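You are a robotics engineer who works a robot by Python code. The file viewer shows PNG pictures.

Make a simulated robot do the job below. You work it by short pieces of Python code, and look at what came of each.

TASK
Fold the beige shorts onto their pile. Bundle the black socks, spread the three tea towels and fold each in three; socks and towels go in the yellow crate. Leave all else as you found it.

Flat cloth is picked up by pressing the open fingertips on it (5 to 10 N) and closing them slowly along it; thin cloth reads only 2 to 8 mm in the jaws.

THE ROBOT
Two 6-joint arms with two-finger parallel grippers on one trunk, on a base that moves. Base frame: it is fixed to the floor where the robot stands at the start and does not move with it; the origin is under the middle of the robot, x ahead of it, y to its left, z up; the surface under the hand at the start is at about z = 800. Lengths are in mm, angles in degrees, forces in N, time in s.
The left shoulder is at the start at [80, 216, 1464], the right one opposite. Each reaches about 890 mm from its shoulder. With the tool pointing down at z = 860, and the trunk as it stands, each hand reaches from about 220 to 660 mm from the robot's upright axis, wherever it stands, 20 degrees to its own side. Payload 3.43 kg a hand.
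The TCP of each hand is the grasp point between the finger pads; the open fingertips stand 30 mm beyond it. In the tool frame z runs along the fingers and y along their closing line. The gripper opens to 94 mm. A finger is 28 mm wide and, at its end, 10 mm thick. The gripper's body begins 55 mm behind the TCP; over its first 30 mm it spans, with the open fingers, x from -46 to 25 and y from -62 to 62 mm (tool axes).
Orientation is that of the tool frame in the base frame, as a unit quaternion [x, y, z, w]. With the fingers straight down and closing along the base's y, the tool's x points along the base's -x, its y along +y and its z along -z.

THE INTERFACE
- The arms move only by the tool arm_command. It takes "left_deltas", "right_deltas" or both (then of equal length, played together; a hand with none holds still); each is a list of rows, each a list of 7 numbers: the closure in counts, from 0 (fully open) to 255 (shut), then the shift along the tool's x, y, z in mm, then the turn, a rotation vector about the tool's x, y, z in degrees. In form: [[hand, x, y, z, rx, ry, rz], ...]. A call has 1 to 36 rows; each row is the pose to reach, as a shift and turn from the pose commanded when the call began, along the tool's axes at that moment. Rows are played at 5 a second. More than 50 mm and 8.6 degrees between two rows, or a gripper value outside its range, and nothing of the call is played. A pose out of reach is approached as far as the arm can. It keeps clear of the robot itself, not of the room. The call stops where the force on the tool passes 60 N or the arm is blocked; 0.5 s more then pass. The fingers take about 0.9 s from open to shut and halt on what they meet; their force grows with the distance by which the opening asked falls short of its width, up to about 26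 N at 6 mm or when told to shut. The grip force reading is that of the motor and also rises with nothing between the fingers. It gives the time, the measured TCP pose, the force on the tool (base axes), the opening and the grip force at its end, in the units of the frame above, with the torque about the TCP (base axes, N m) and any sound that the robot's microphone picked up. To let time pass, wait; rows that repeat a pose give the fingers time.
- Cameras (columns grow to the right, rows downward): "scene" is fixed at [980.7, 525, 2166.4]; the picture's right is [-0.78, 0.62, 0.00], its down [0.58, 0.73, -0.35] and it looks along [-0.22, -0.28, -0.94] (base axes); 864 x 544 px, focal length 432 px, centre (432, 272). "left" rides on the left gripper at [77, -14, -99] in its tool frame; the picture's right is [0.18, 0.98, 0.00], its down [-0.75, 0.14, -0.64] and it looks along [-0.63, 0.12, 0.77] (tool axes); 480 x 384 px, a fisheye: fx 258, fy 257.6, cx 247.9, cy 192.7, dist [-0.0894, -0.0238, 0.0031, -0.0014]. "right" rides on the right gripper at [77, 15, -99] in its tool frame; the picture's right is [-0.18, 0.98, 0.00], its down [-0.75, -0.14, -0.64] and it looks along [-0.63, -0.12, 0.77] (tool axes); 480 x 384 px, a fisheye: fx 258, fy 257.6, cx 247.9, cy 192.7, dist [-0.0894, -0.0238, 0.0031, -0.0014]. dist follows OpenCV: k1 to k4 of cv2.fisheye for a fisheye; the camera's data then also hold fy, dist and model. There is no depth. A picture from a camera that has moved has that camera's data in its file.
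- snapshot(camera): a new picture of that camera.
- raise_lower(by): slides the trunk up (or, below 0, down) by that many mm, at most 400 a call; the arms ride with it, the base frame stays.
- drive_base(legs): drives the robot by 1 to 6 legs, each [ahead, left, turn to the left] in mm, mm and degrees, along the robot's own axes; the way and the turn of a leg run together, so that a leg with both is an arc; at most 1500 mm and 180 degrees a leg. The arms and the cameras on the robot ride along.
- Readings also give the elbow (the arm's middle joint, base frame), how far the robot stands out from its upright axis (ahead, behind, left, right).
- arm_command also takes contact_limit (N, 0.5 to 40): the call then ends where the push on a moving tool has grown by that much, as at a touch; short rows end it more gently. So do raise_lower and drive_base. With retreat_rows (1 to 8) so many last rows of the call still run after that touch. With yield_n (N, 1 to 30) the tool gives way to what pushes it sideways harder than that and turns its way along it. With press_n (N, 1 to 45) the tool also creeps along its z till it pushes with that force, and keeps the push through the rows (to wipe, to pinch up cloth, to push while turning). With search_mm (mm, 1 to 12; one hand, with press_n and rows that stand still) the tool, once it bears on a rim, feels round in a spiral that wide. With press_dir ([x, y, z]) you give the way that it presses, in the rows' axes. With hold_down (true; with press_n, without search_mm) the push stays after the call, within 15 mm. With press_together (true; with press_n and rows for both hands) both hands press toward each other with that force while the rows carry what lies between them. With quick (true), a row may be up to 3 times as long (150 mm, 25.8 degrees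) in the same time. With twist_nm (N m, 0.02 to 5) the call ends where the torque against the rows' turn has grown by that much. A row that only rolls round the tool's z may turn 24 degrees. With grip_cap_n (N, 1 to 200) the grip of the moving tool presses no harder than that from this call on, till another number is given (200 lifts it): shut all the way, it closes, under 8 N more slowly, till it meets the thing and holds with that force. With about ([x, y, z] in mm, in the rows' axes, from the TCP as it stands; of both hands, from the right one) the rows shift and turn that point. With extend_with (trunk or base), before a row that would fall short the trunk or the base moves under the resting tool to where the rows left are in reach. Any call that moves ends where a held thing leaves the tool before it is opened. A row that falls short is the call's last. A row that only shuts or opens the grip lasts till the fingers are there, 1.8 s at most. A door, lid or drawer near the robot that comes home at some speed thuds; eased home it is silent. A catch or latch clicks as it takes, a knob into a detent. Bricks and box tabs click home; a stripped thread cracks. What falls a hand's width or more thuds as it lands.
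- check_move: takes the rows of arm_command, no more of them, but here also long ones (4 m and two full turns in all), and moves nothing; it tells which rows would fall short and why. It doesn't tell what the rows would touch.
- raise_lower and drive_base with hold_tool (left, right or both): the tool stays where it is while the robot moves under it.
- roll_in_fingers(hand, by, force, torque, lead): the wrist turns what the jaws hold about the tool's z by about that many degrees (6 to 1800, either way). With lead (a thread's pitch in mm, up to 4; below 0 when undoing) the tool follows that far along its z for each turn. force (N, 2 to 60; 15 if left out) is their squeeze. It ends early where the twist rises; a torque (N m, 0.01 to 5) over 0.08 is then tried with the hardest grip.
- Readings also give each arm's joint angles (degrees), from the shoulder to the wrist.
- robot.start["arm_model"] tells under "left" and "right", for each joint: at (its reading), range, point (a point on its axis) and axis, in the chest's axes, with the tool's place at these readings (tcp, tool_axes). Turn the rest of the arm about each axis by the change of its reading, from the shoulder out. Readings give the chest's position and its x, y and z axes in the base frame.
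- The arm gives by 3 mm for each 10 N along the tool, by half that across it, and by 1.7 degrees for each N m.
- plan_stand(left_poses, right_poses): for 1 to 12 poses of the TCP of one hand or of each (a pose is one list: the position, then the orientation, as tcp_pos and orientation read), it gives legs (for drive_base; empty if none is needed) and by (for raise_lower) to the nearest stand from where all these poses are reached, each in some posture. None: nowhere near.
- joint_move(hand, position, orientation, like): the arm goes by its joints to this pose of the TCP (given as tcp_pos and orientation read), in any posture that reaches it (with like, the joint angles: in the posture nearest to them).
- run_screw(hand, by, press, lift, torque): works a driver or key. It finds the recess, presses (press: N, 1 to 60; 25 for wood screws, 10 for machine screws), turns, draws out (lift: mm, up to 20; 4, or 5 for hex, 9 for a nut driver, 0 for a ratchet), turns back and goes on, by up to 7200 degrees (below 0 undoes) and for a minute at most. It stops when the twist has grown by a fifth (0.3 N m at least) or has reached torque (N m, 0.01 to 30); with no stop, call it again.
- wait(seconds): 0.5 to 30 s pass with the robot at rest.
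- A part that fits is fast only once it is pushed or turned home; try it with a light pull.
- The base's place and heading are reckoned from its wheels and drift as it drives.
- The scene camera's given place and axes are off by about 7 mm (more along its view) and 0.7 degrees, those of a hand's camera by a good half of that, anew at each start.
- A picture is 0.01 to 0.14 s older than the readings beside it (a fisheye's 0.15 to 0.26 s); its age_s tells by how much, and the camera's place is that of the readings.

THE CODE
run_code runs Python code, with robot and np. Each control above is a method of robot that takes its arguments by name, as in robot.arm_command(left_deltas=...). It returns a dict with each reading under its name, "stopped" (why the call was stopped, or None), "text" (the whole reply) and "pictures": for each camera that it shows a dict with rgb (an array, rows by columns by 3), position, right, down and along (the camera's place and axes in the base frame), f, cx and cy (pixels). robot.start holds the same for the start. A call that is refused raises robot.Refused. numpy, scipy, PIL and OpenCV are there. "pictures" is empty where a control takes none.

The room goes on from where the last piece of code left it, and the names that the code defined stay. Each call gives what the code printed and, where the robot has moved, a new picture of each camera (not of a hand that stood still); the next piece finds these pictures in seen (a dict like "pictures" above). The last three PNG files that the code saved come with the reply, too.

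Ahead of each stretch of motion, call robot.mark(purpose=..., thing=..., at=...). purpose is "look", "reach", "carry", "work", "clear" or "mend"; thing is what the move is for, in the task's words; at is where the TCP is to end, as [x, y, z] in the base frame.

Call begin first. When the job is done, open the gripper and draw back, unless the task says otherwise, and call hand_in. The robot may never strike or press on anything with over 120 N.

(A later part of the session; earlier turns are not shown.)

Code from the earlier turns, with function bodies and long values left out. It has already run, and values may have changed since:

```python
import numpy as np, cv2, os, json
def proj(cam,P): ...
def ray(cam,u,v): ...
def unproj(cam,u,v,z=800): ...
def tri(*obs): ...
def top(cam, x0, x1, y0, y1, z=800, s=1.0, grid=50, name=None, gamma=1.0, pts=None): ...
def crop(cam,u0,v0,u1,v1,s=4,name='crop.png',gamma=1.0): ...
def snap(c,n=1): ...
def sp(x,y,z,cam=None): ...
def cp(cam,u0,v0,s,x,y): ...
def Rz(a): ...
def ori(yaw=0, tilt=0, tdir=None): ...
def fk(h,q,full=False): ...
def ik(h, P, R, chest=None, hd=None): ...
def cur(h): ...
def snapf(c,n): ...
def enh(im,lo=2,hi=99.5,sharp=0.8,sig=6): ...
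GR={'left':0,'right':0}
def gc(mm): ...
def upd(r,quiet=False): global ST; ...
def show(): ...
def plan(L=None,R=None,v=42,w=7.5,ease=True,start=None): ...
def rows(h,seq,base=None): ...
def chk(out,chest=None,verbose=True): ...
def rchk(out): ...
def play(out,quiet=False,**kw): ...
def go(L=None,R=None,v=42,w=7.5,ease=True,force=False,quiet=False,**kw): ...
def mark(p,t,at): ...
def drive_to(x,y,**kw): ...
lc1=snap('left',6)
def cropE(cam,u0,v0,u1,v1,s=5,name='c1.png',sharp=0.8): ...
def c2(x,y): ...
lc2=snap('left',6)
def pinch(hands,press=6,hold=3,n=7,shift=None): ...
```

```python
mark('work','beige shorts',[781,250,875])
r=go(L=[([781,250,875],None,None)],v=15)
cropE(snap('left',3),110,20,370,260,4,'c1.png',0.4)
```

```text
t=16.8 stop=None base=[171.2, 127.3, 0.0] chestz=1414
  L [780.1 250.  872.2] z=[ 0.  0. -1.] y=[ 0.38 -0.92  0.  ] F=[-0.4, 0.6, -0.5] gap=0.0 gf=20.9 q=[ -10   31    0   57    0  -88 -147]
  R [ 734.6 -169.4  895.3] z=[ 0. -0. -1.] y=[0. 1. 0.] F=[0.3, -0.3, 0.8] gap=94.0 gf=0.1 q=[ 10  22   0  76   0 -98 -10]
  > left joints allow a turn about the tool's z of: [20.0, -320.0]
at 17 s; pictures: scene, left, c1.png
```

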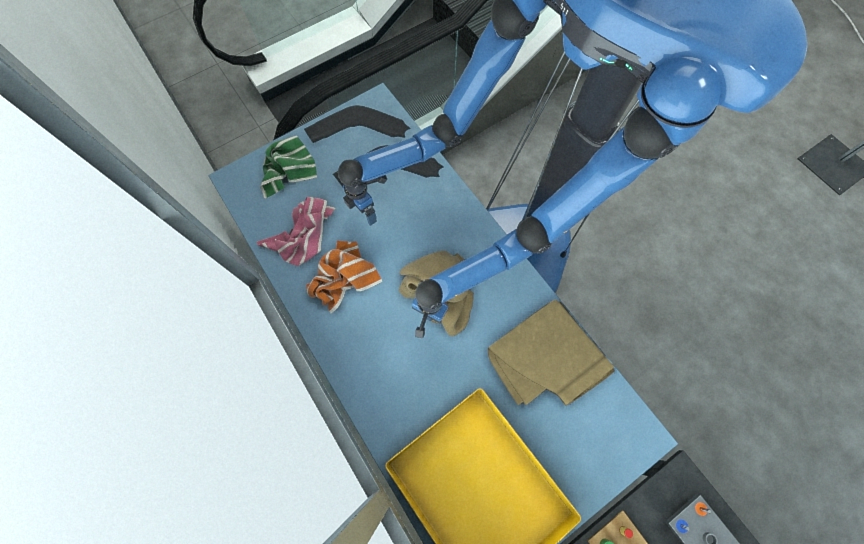

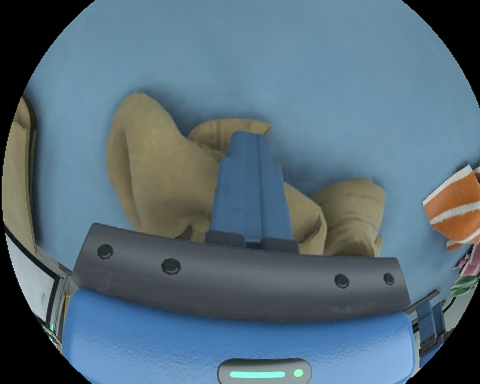

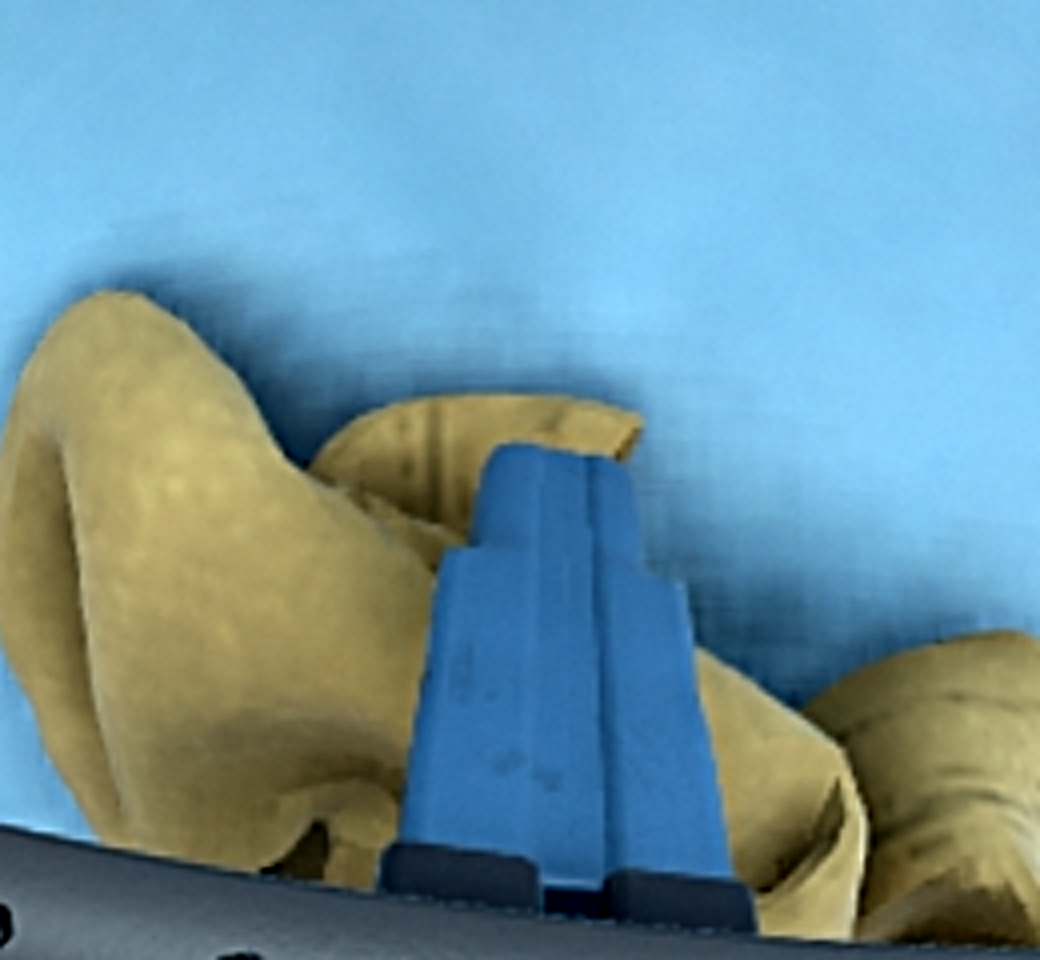

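```python
lc3=snap('left',4)
print(tri(cp(lc2,110,50,5,775,292),cp(lc3,110,20,4,640,417)))
print(tri(cp(lc2,110,50,5,775,292),cp(lc1,65,0,6,650,545)))
print(tri(cp(lc2,110,50,5,775,292),sp(777,234,825)))
print('band',tri(cp(lc2,110,50,5,555,226),cp(lc3,110,20,4,433,398)), tri(cp(lc2,110,50,5,555,226),cp(lc1,65,0,6,803,500)))
print('loop',tri(cp(lc2,110,50,5,310,70),cp(lc3,110,20,4,115,292)))
cropE(lc3,170,100,400,260,5,'c1.png',0.8)
rc2=snap('right',4)
cropE(rc2,400,40,480,200,6,'c2.png',0.8)
```

```text
(array([769.62325674, 212.95359663, 736.1569687 ]), [np.float64(3.4108345960033715), np.float64(3.4108345960032906)])
(array([788.05334738, 229.25489311, 806.1151582 ]), [np.float64(1.291021966344781), np.float64(1.2910219663447182)])
(array([763.66489225, 207.83398692, 719.47357979]), [np.float64(4.190211011920531), np.float64(4.1902110119204385)])
band (array([766.0170583 , 267.40687185, 784.3383095 ]), [np.float64(1.2160473337497246), np.float64(1.216047333749737)]) (array([773.22479295, 266.33598252, 807.48381458]), [np.float64(2.7012104363855487), np.float64(2.701210436385696)])
loop (array([790.90554546, 318.12673477, 860.49392299]), [np.float64(2.260579529084503), np.float64(2.2605795290845956)])
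at 17 s; pictures: c1.png, c2.png
```

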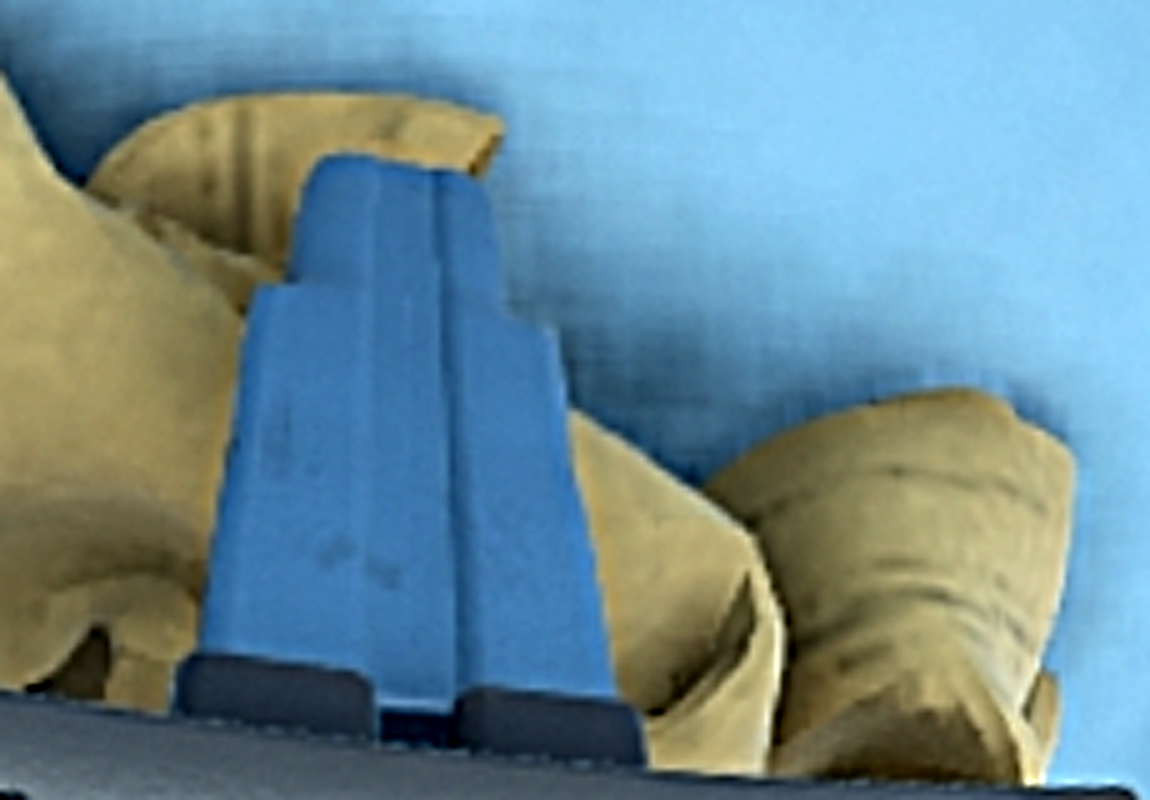

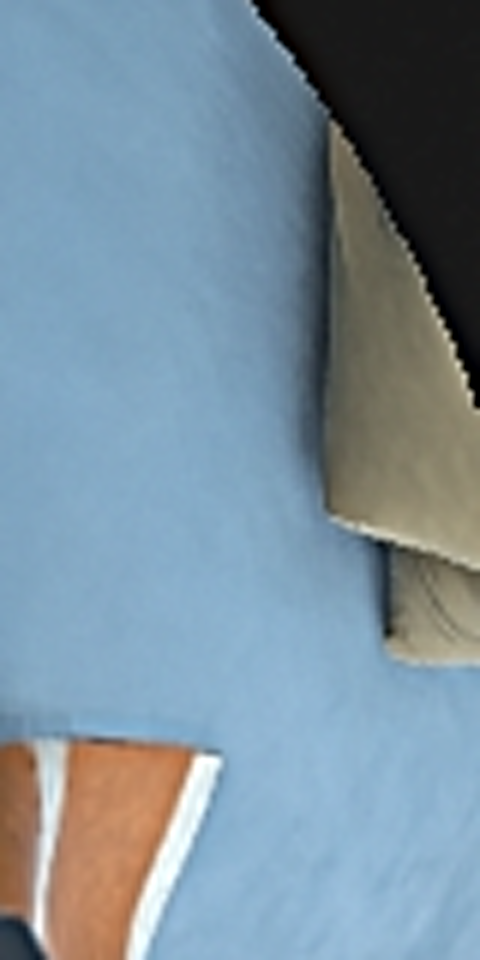

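```python
mark('reach','beige shorts',[612,97,915])
out=plan(L=[([778,249,868],None,10),([775,248,850],None,20)],R=[([660,0,945],ori(-12),80),([608,92,915],ori(-20),72)],v=40)
print(chk(out)); r=play(out)
rc3=snap('right',4)
top(rc3,520,760,-20,260,z=835,s=4,grid=20,name='top.png')
```

```text
True
t=19.2 stop=None base=[171.2, 127.3, 0.0] chestz=1414
  L [775.9 247.8 849.8] z=[ 0.  0. -1.] y=[ 0.38 -0.92 -0.  ] F=[-0.4, 1.4, 0.1] gap=19.0 gf=0.1 q=[ -10   32    0   53    0  -84 -147]
  R [607.7  92.5 914.3] z=[-0. -0. -1.] y=[ 0.34  0.94 -0.  ] F=[2.1, -1.3, 0.4] gap=72.0 gf=0.0 q=[ -27    8    0   99    0 -108   46]
  > left joints allow a turn about the tool's z of: [20.0, -320.0] | right joints allow a turn about the tool's z of: [120.0, -210.0]
at 19 s; pictures: scene, right, left, top.png
```

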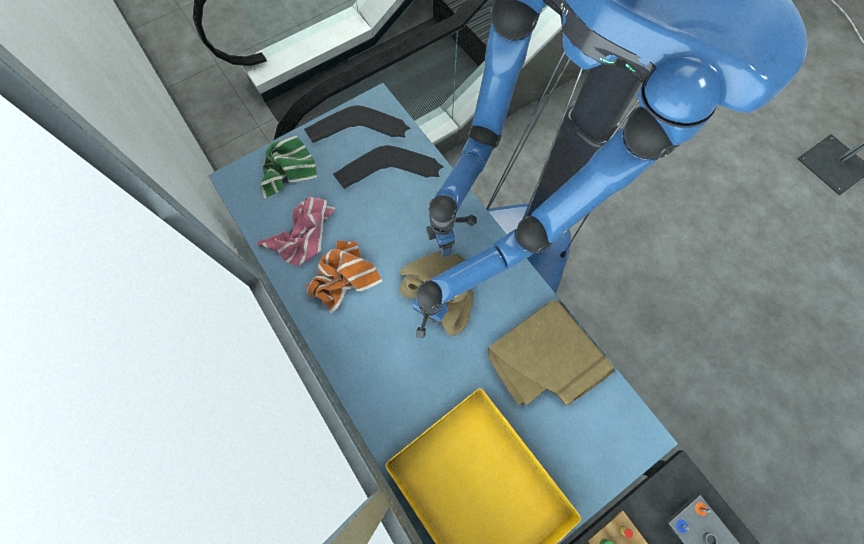

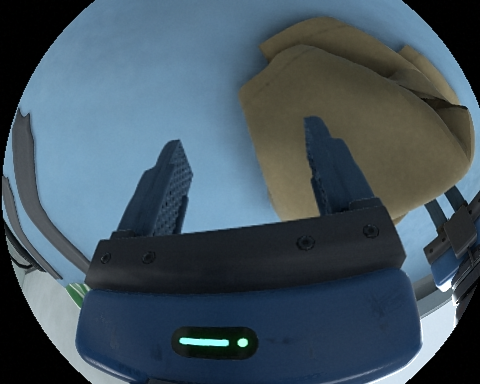

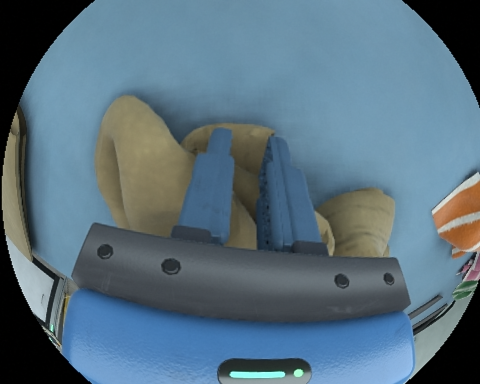

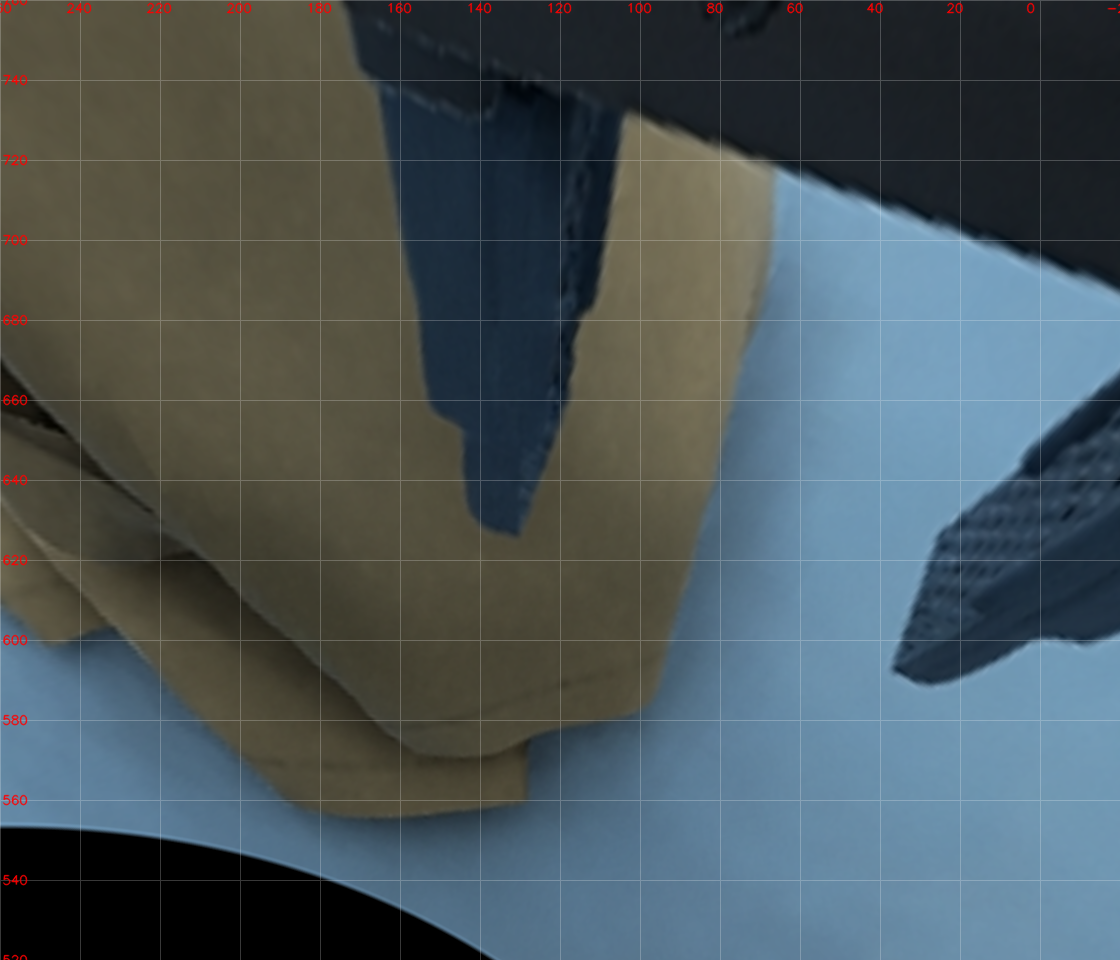

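```python
mark('reach','beige shorts',[612,100,838])
r=go(L=[([772,247,838],None,None)],R=[([612,100,845],None,None)],v=25)
g0=GR['right']; n=8
rr=[[g0,0,0,0,0,0,0]]*3+[[float(round(g0+(255-g0)*(i+1)/n)),0,0,0,0,0,0] for i in range(n)]+[[255,0,0,0,0,0,0]]
ll=[[GR['left'],0,0,0,0,0,0]]*len(rr)
r=upd(robot.arm_command(left_deltas=ll,right_deltas=rr,press_n=6,hold_down=True)); GR['right']=255
```

```text
t=20.5 stop=None base=[171.2, 127.3, 0.0] chestz=1414
  L [771.8 246.5 838.7] z=[ 0.  0. -1.] y=[ 0.38 -0.92 -0.  ] F=[0.1, 1.6, 2.1] gap=19.0 gf=0.0 q=[ -10   31    0   51    0  -82 -147]
  R [612.4 100.1 846.7] z=[-0.01  0.   -1.  ] y=[ 0.34  0.94 -0.  ] F=[-1.3, 0.9, 3.5] gap=71.9 gf=0.2 q=[-27   8   0  87   0 -95  47]
  > left joints allow a turn about the tool's z of: [20.0, -320.0] | right joints allow a turn about the tool's z of: [120.0, -220.0]
t=24.6 stop=None base=[171.2, 127.3, 0.0] chestz=1414
  L [772.2 247.1 835.9] z=[ 0.  0. -1.] y=[ 0.38 -0.92 -0.  ] F=[0.6, -0.5, 5.6] gap=18.8 gf=0.0 q=[ -10   32    0   50    0  -81 -147]
  R [611.8  99.9 837.5] z=[ 0.  0. -1.] y=[0.34 0.94 0.  ] F=[-0.1, 0.1, 6.1] gap=3.5 gf=25.8 q=[-27   8   0  85   0 -93  48]
  > left joints allow a turn about the tool's z of: [20.0, -320.0] | right joints allow a turn about the tool's z of: [120.0, -220.0]
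at 25 s; pictures: scene, right, left
```

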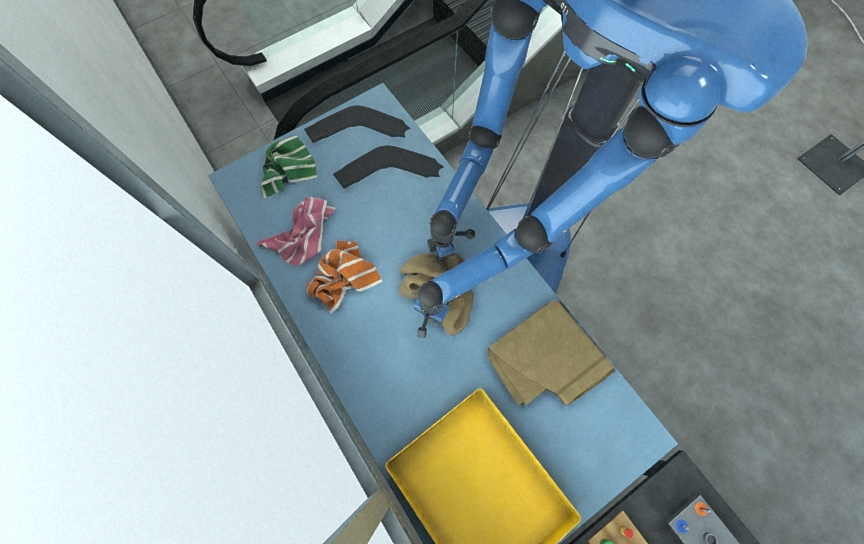

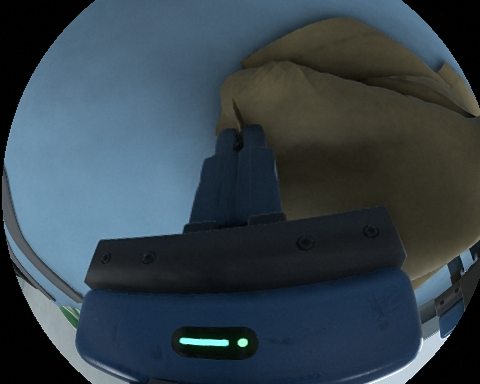

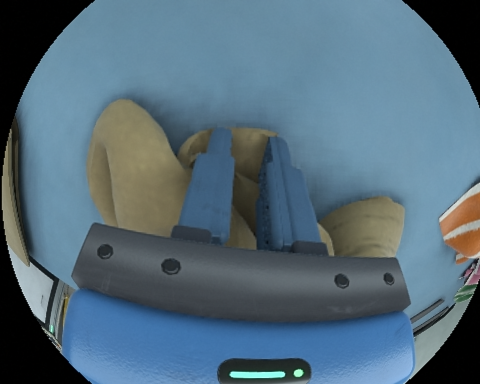

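```python
mark('work','beige shorts',[560,-70,1010])
out=plan(R=[([605,80,920],ori(-20,8,-10),None),([560,-70,1010],ori(-25,32,5),None)],v=30)
print(chk(out)); r=play(out)
```

```text
True
t=27.4 stop=None base=[171.2, 127.3, 0.0] chestz=1414
  L [772.4 247.1 835.7] z=[ 0.  0. -1.] y=[ 0.38 -0.92 -0.  ] F=[0.0, -0.7, 6.2] gap=18.8 gf=0.1 q=[ -10   32    0   50    0  -81 -147]
  R [ 561.1  -69.5 1009.5] z=[ 0.53  0.04 -0.85] y=[0.34 0.9  0.26] F=[2.2, 1.5, -0.1] gap=3.4 gf=26.0 q=[ -3 -20   0 140   1 -87  27]
  > right joints allow a turn about the tool's z of: [140.0, -200.0]
at 27 s; pictures: scene, right
```

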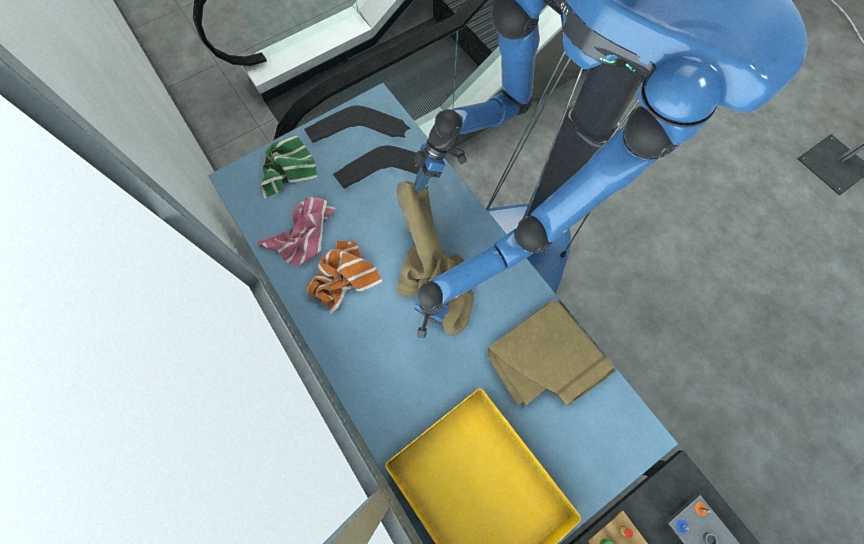

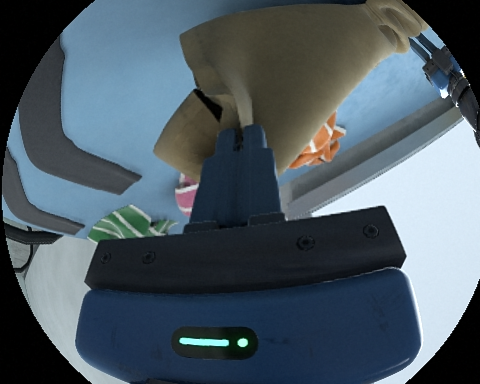

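```python
sc2=snap('scene',6); lc4=snap('left',4); rc4=snap('right',4)
cropE(sc2,370,160,500,350,6,'c1.png',0.6)
cropE(lc4,60,60,480,280,3,'c2.png',0.6)
cropE(rc4,130,0,460,200,4,'c3.png',0.6)
```

```text
at 28 s; pictures: c1.png, c2.png, c3.png
```

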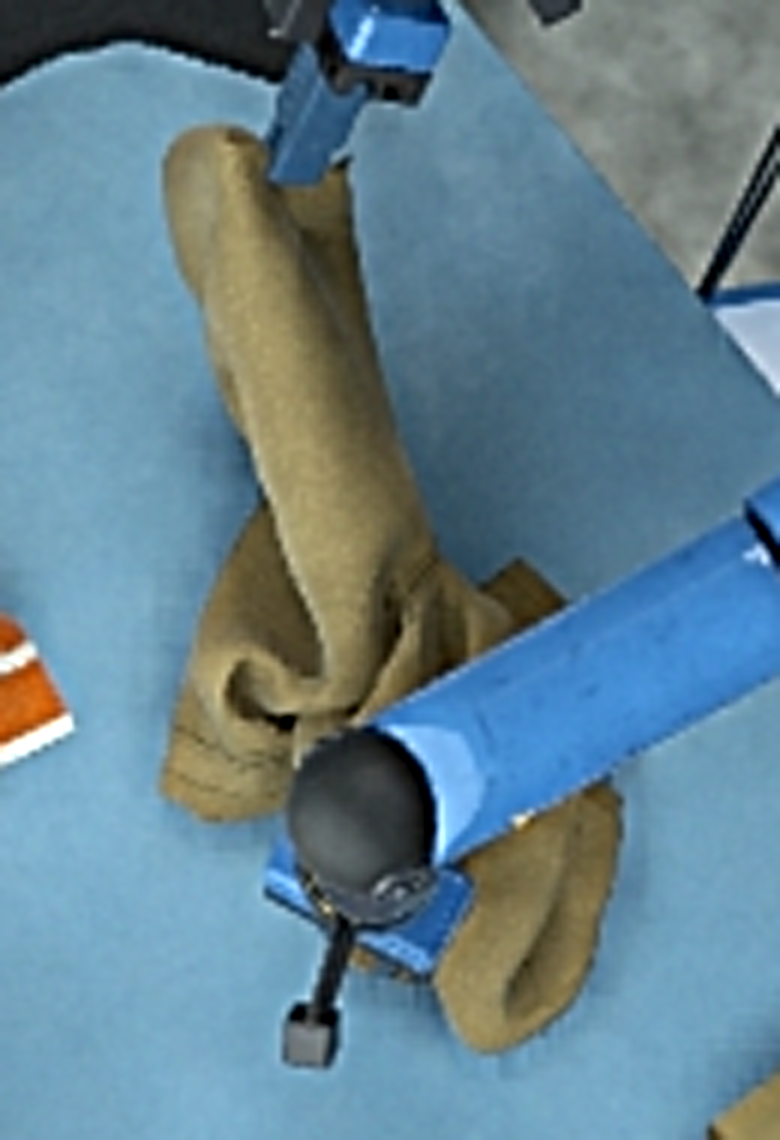

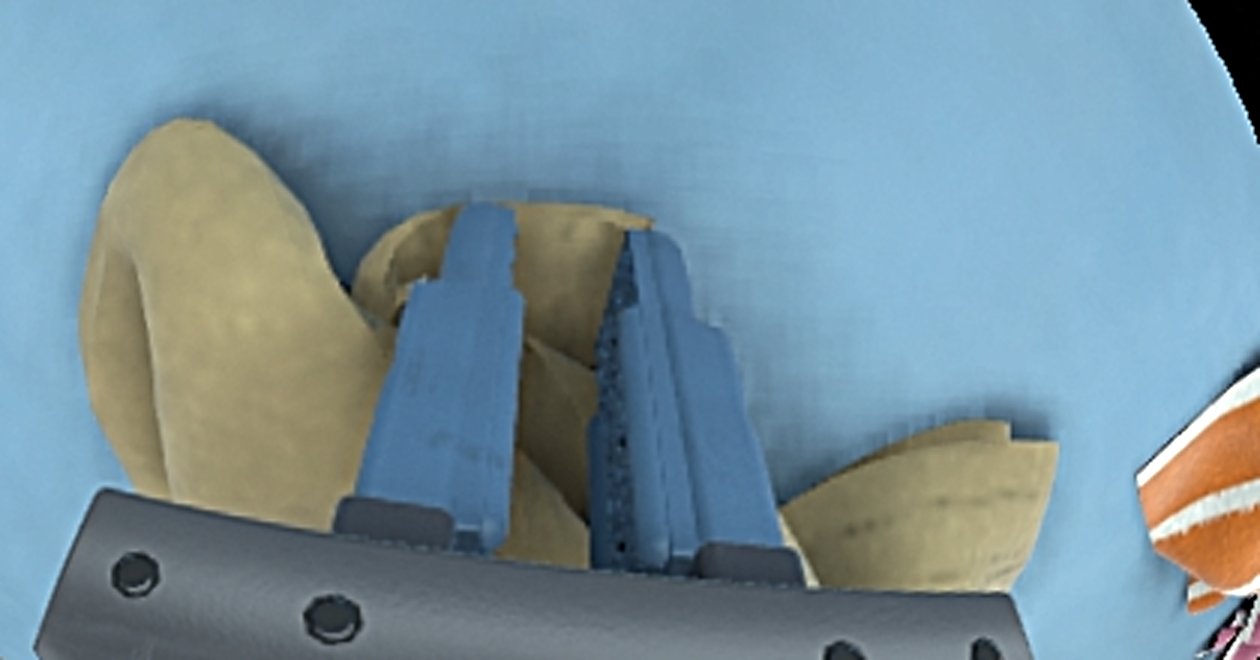

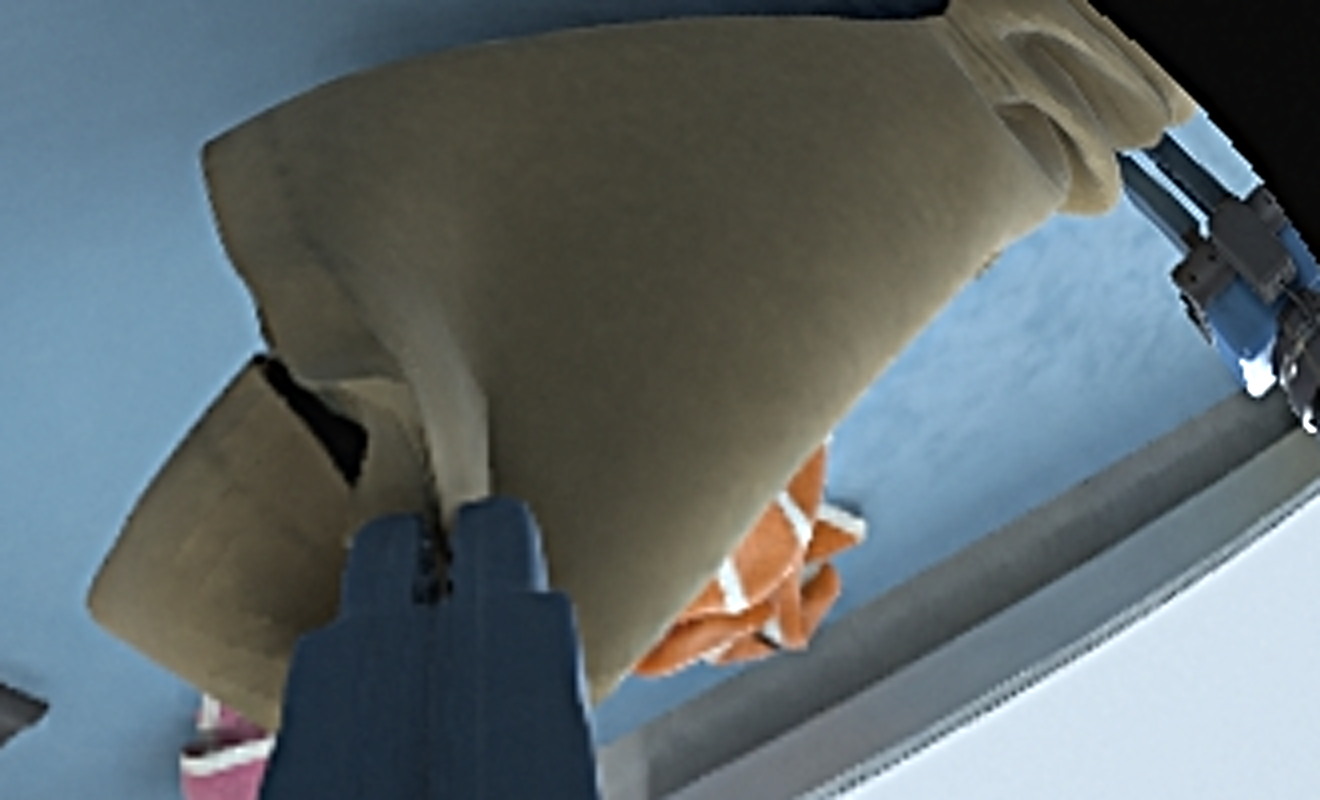

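```python
top(lc4,680,860,40,360,z=812,s=4,grid=20,name='top.png',gamma=0.9)
top(sc2,500,860,-150,360,z=812,s=2.5,grid=50,name='top2.png',gamma=0.9)
```

```text
at 28 s; pictures: top.png, top2.png
```

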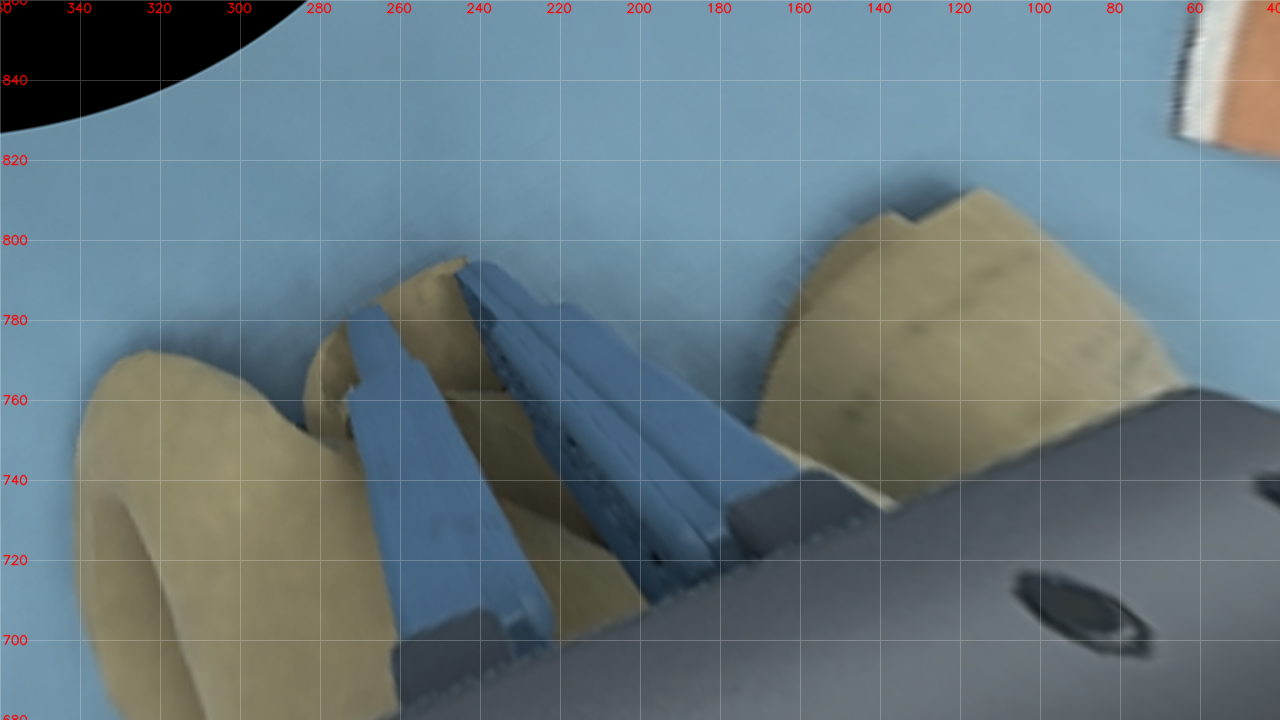

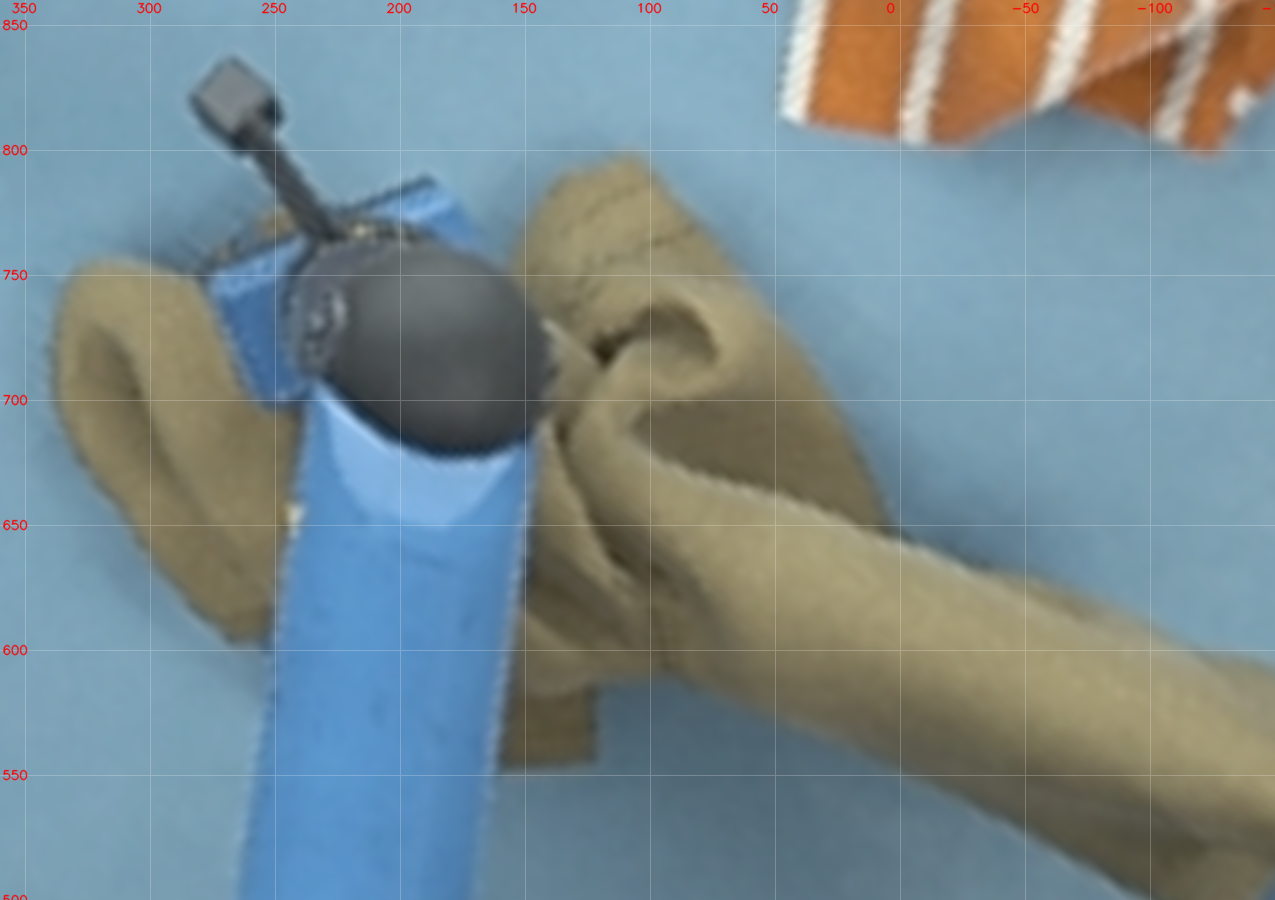

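```python
mark('work','beige shorts',[575,-215,900])
out=plan(R=[([570,-150,975],ori(-25,22,0),None),([575,-215,900],ori(-25,5,0),None)],v=22)
print(chk(out)); r=play(out)
sc2=snap('scene',4); lc4=snap('left',4)
top(sc2,420,900,-350,400,z=812,s=1.8,grid=50,name='top2.png',gamma=0.9)
cropE(lc4,60,60,480,280,3,'c2.png',0.6)
```

```text
True
t=30.7 stop=None base=[171.2, 127.3, 0.0] chestz=1414
  L [772.1 246.9 835.4] z=[-0.  0. -1.] y=[ 0.38 -0.92 -0.  ] F=[-0.1, -2.0, 5.5] gap=18.6 gf=0.1 q=[ -10   32    0   50    0  -81 -147]
  R [ 574.3 -215.1  898.9] z=[ 0.09  0.   -1.  ] y=[0.42 0.91 0.04] F=[1.9, 4.5, 0.4] gap=3.4 gf=25.9 q=[  23   -3    0  109    2 -102    3]
  > right joints allow a turn about the tool's z of: [170.0, -170.0]
at 31 s; pictures: scene, right, top2.png, c2.png
```

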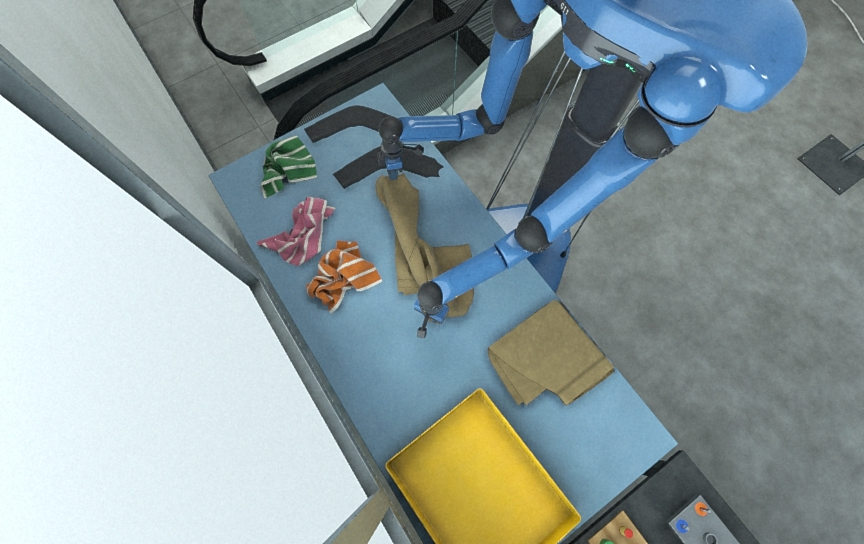

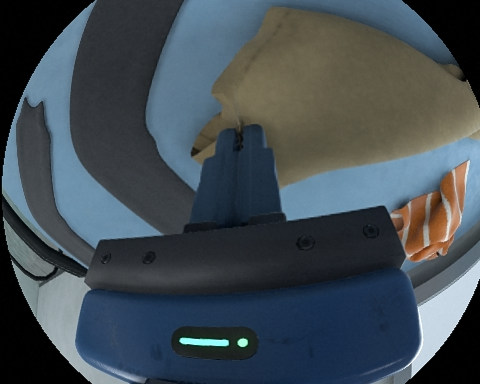

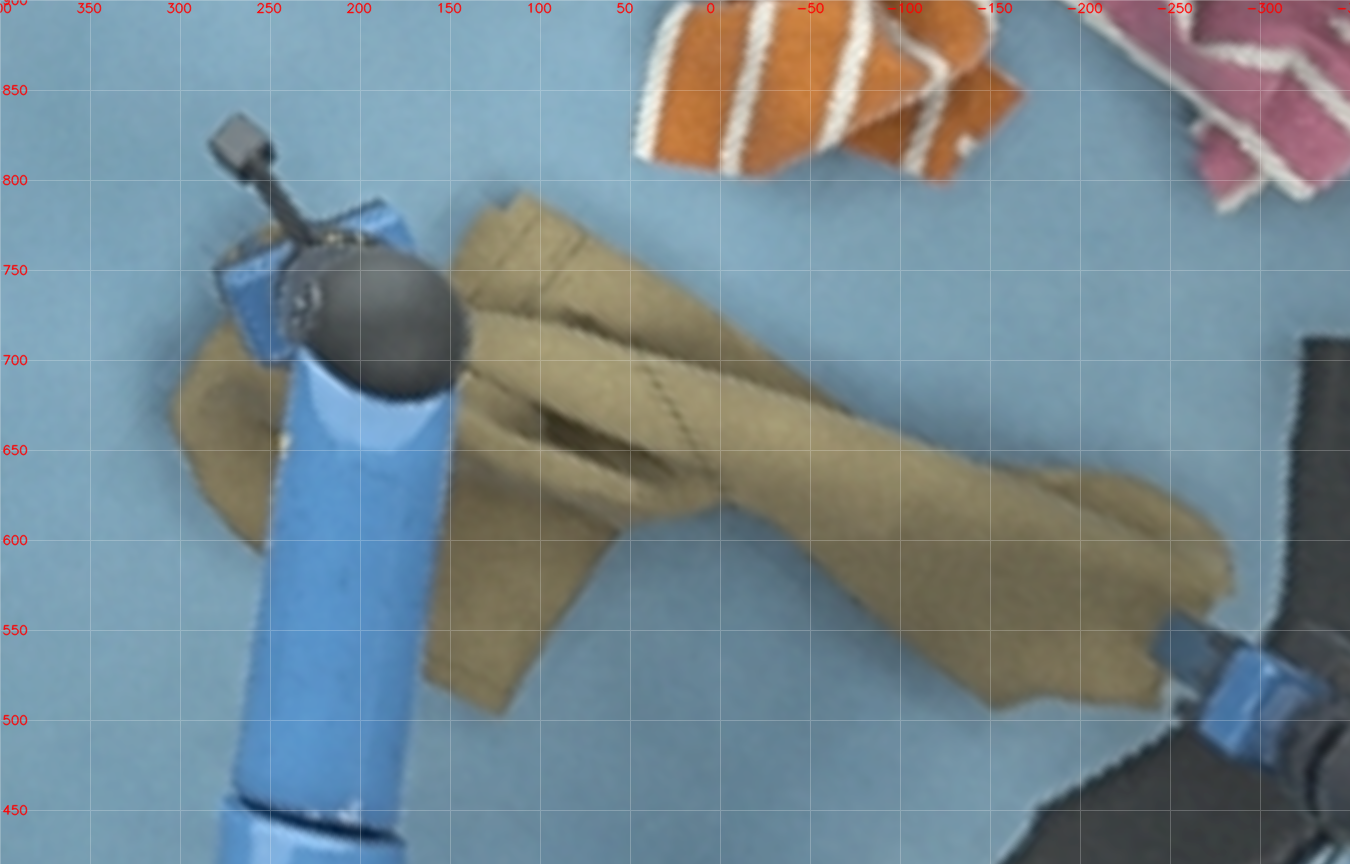

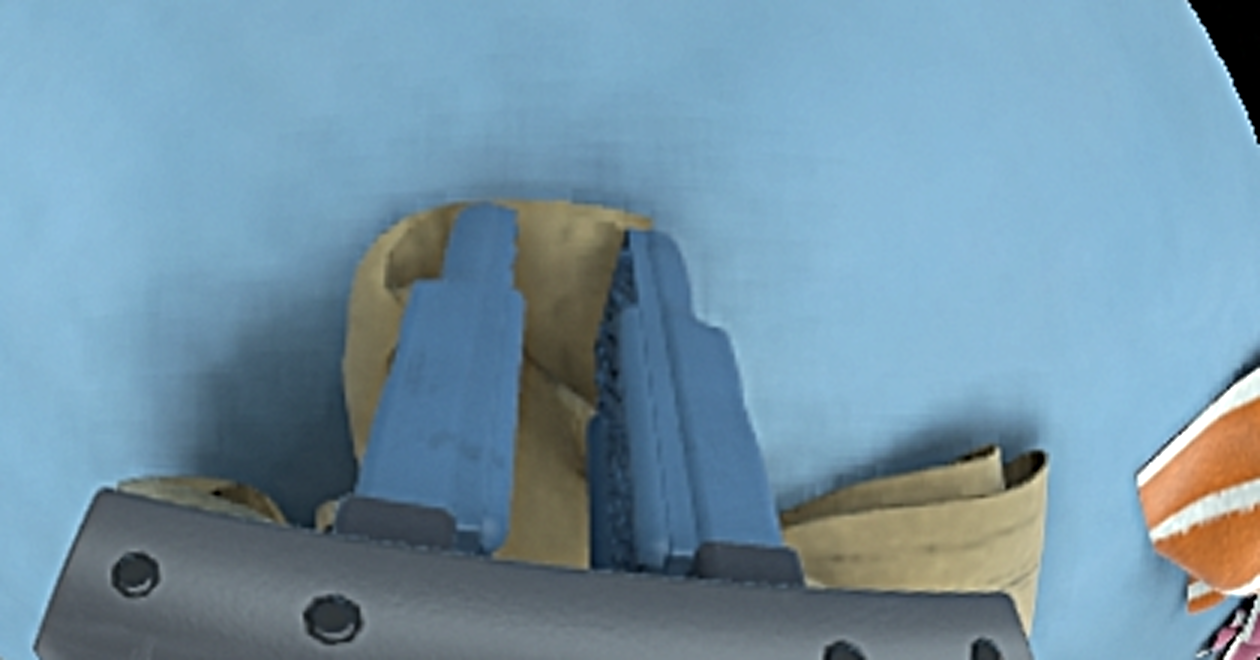

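```python
mark('clear','beige shorts',[585,-195,850])
go(R=[([585,-195,850],ori(-25),None)],v=25,quiet=True)
go(R=[(None,None,50)],ease=False,quiet=True)
mark('reach','beige shorts',[770,60,940])
out=plan(L=[([776,252,870],None,30),([785,270,920],ori(-140),60),([790,285,945],ori(-120),70)],
         R=[([590,-195,915],ori(-25),60),([680,-80,950],ori(10),70),([775,45,940],ori(55),70)],v=40)
print(chk(out)); r=play(out)
lc5=snap('left',4); rc5=snap('right',4); sc3=snap('scene',4)
cropE(lc5,60,20,480,280,3,'c1.png',0.6); cropE(rc5,60,20,480,280,3,'c2.png',0.6)
```

```text
True
t=37.1 stop=None base=[171.2, 127.3, 0.0] chestz=1414
  L [789.1 284.7 941.7] z=[ 0. -0. -1.] y=[ 0.86 -0.5   0.  ] F=[-1.5, 0.2, -0.8] gap=71.0 gf=0.2 q=[  -6   32    0   69    0 -101 -114]
  R [775.7  44.7 940.3] z=[ 0.    0.01 -1.  ] y=[-0.82  0.57  0.  ] F=[-0.6, 0.2, -0.3] gap=69.4 gf=0.1 q=[ -14   32    0   69    0 -100  -41]
  > left joints allow a turn about the tool's z of: [50.0, -280.0] | right joints allow a turn about the tool's z of: [210.0, -130.0]
at 37 s; pictures: scene, right, left, c1.png, c2.png
```

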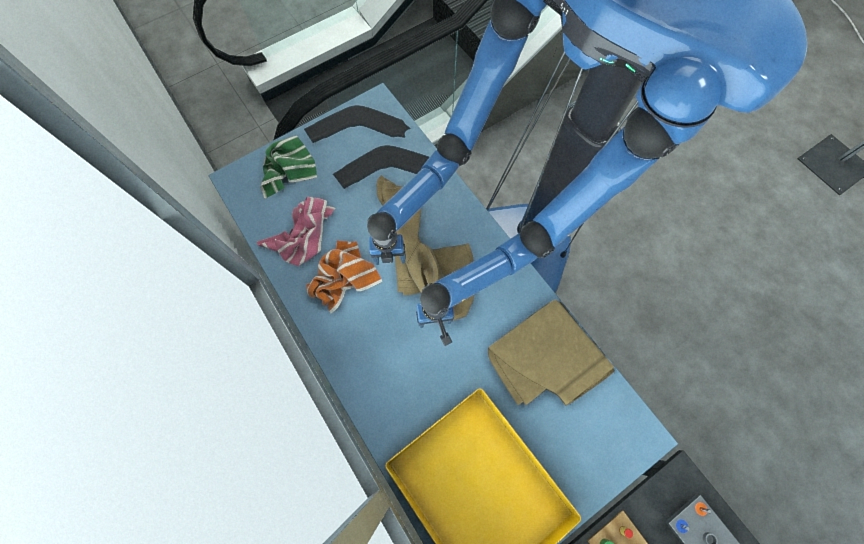

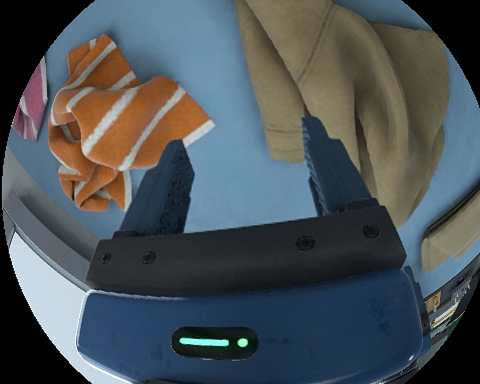

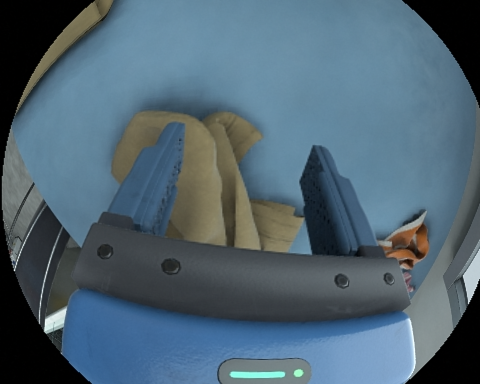

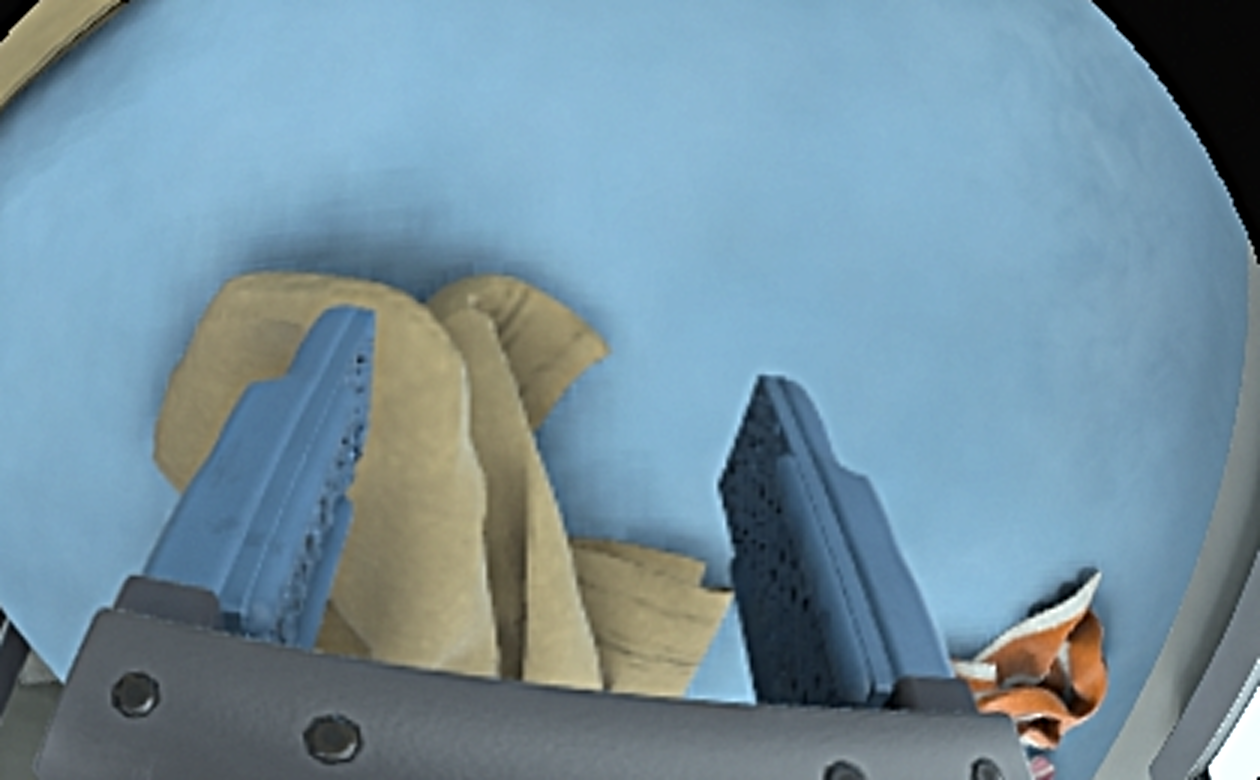

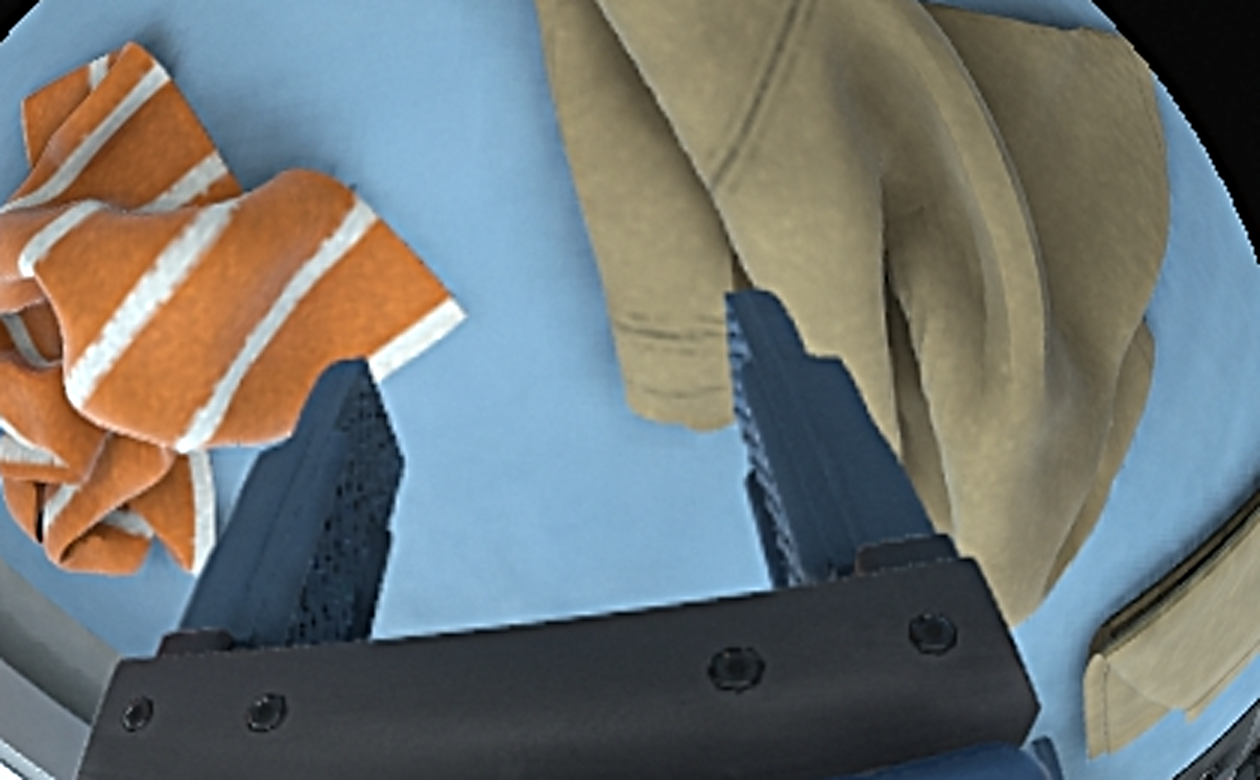

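```python
top(lc5,620,860,40,360,z=812,s=4,grid=20,name='top.png',gamma=0.9)
top(rc5,600,860,-20,300,z=820,s=4,grid=20,name='top2.png',gamma=0.9)
cropE(lc5,190,100,330,260,7,'c1.png',1.0)
```

```text
at 37 s; pictures: top.png, top2.png, c1.png
```

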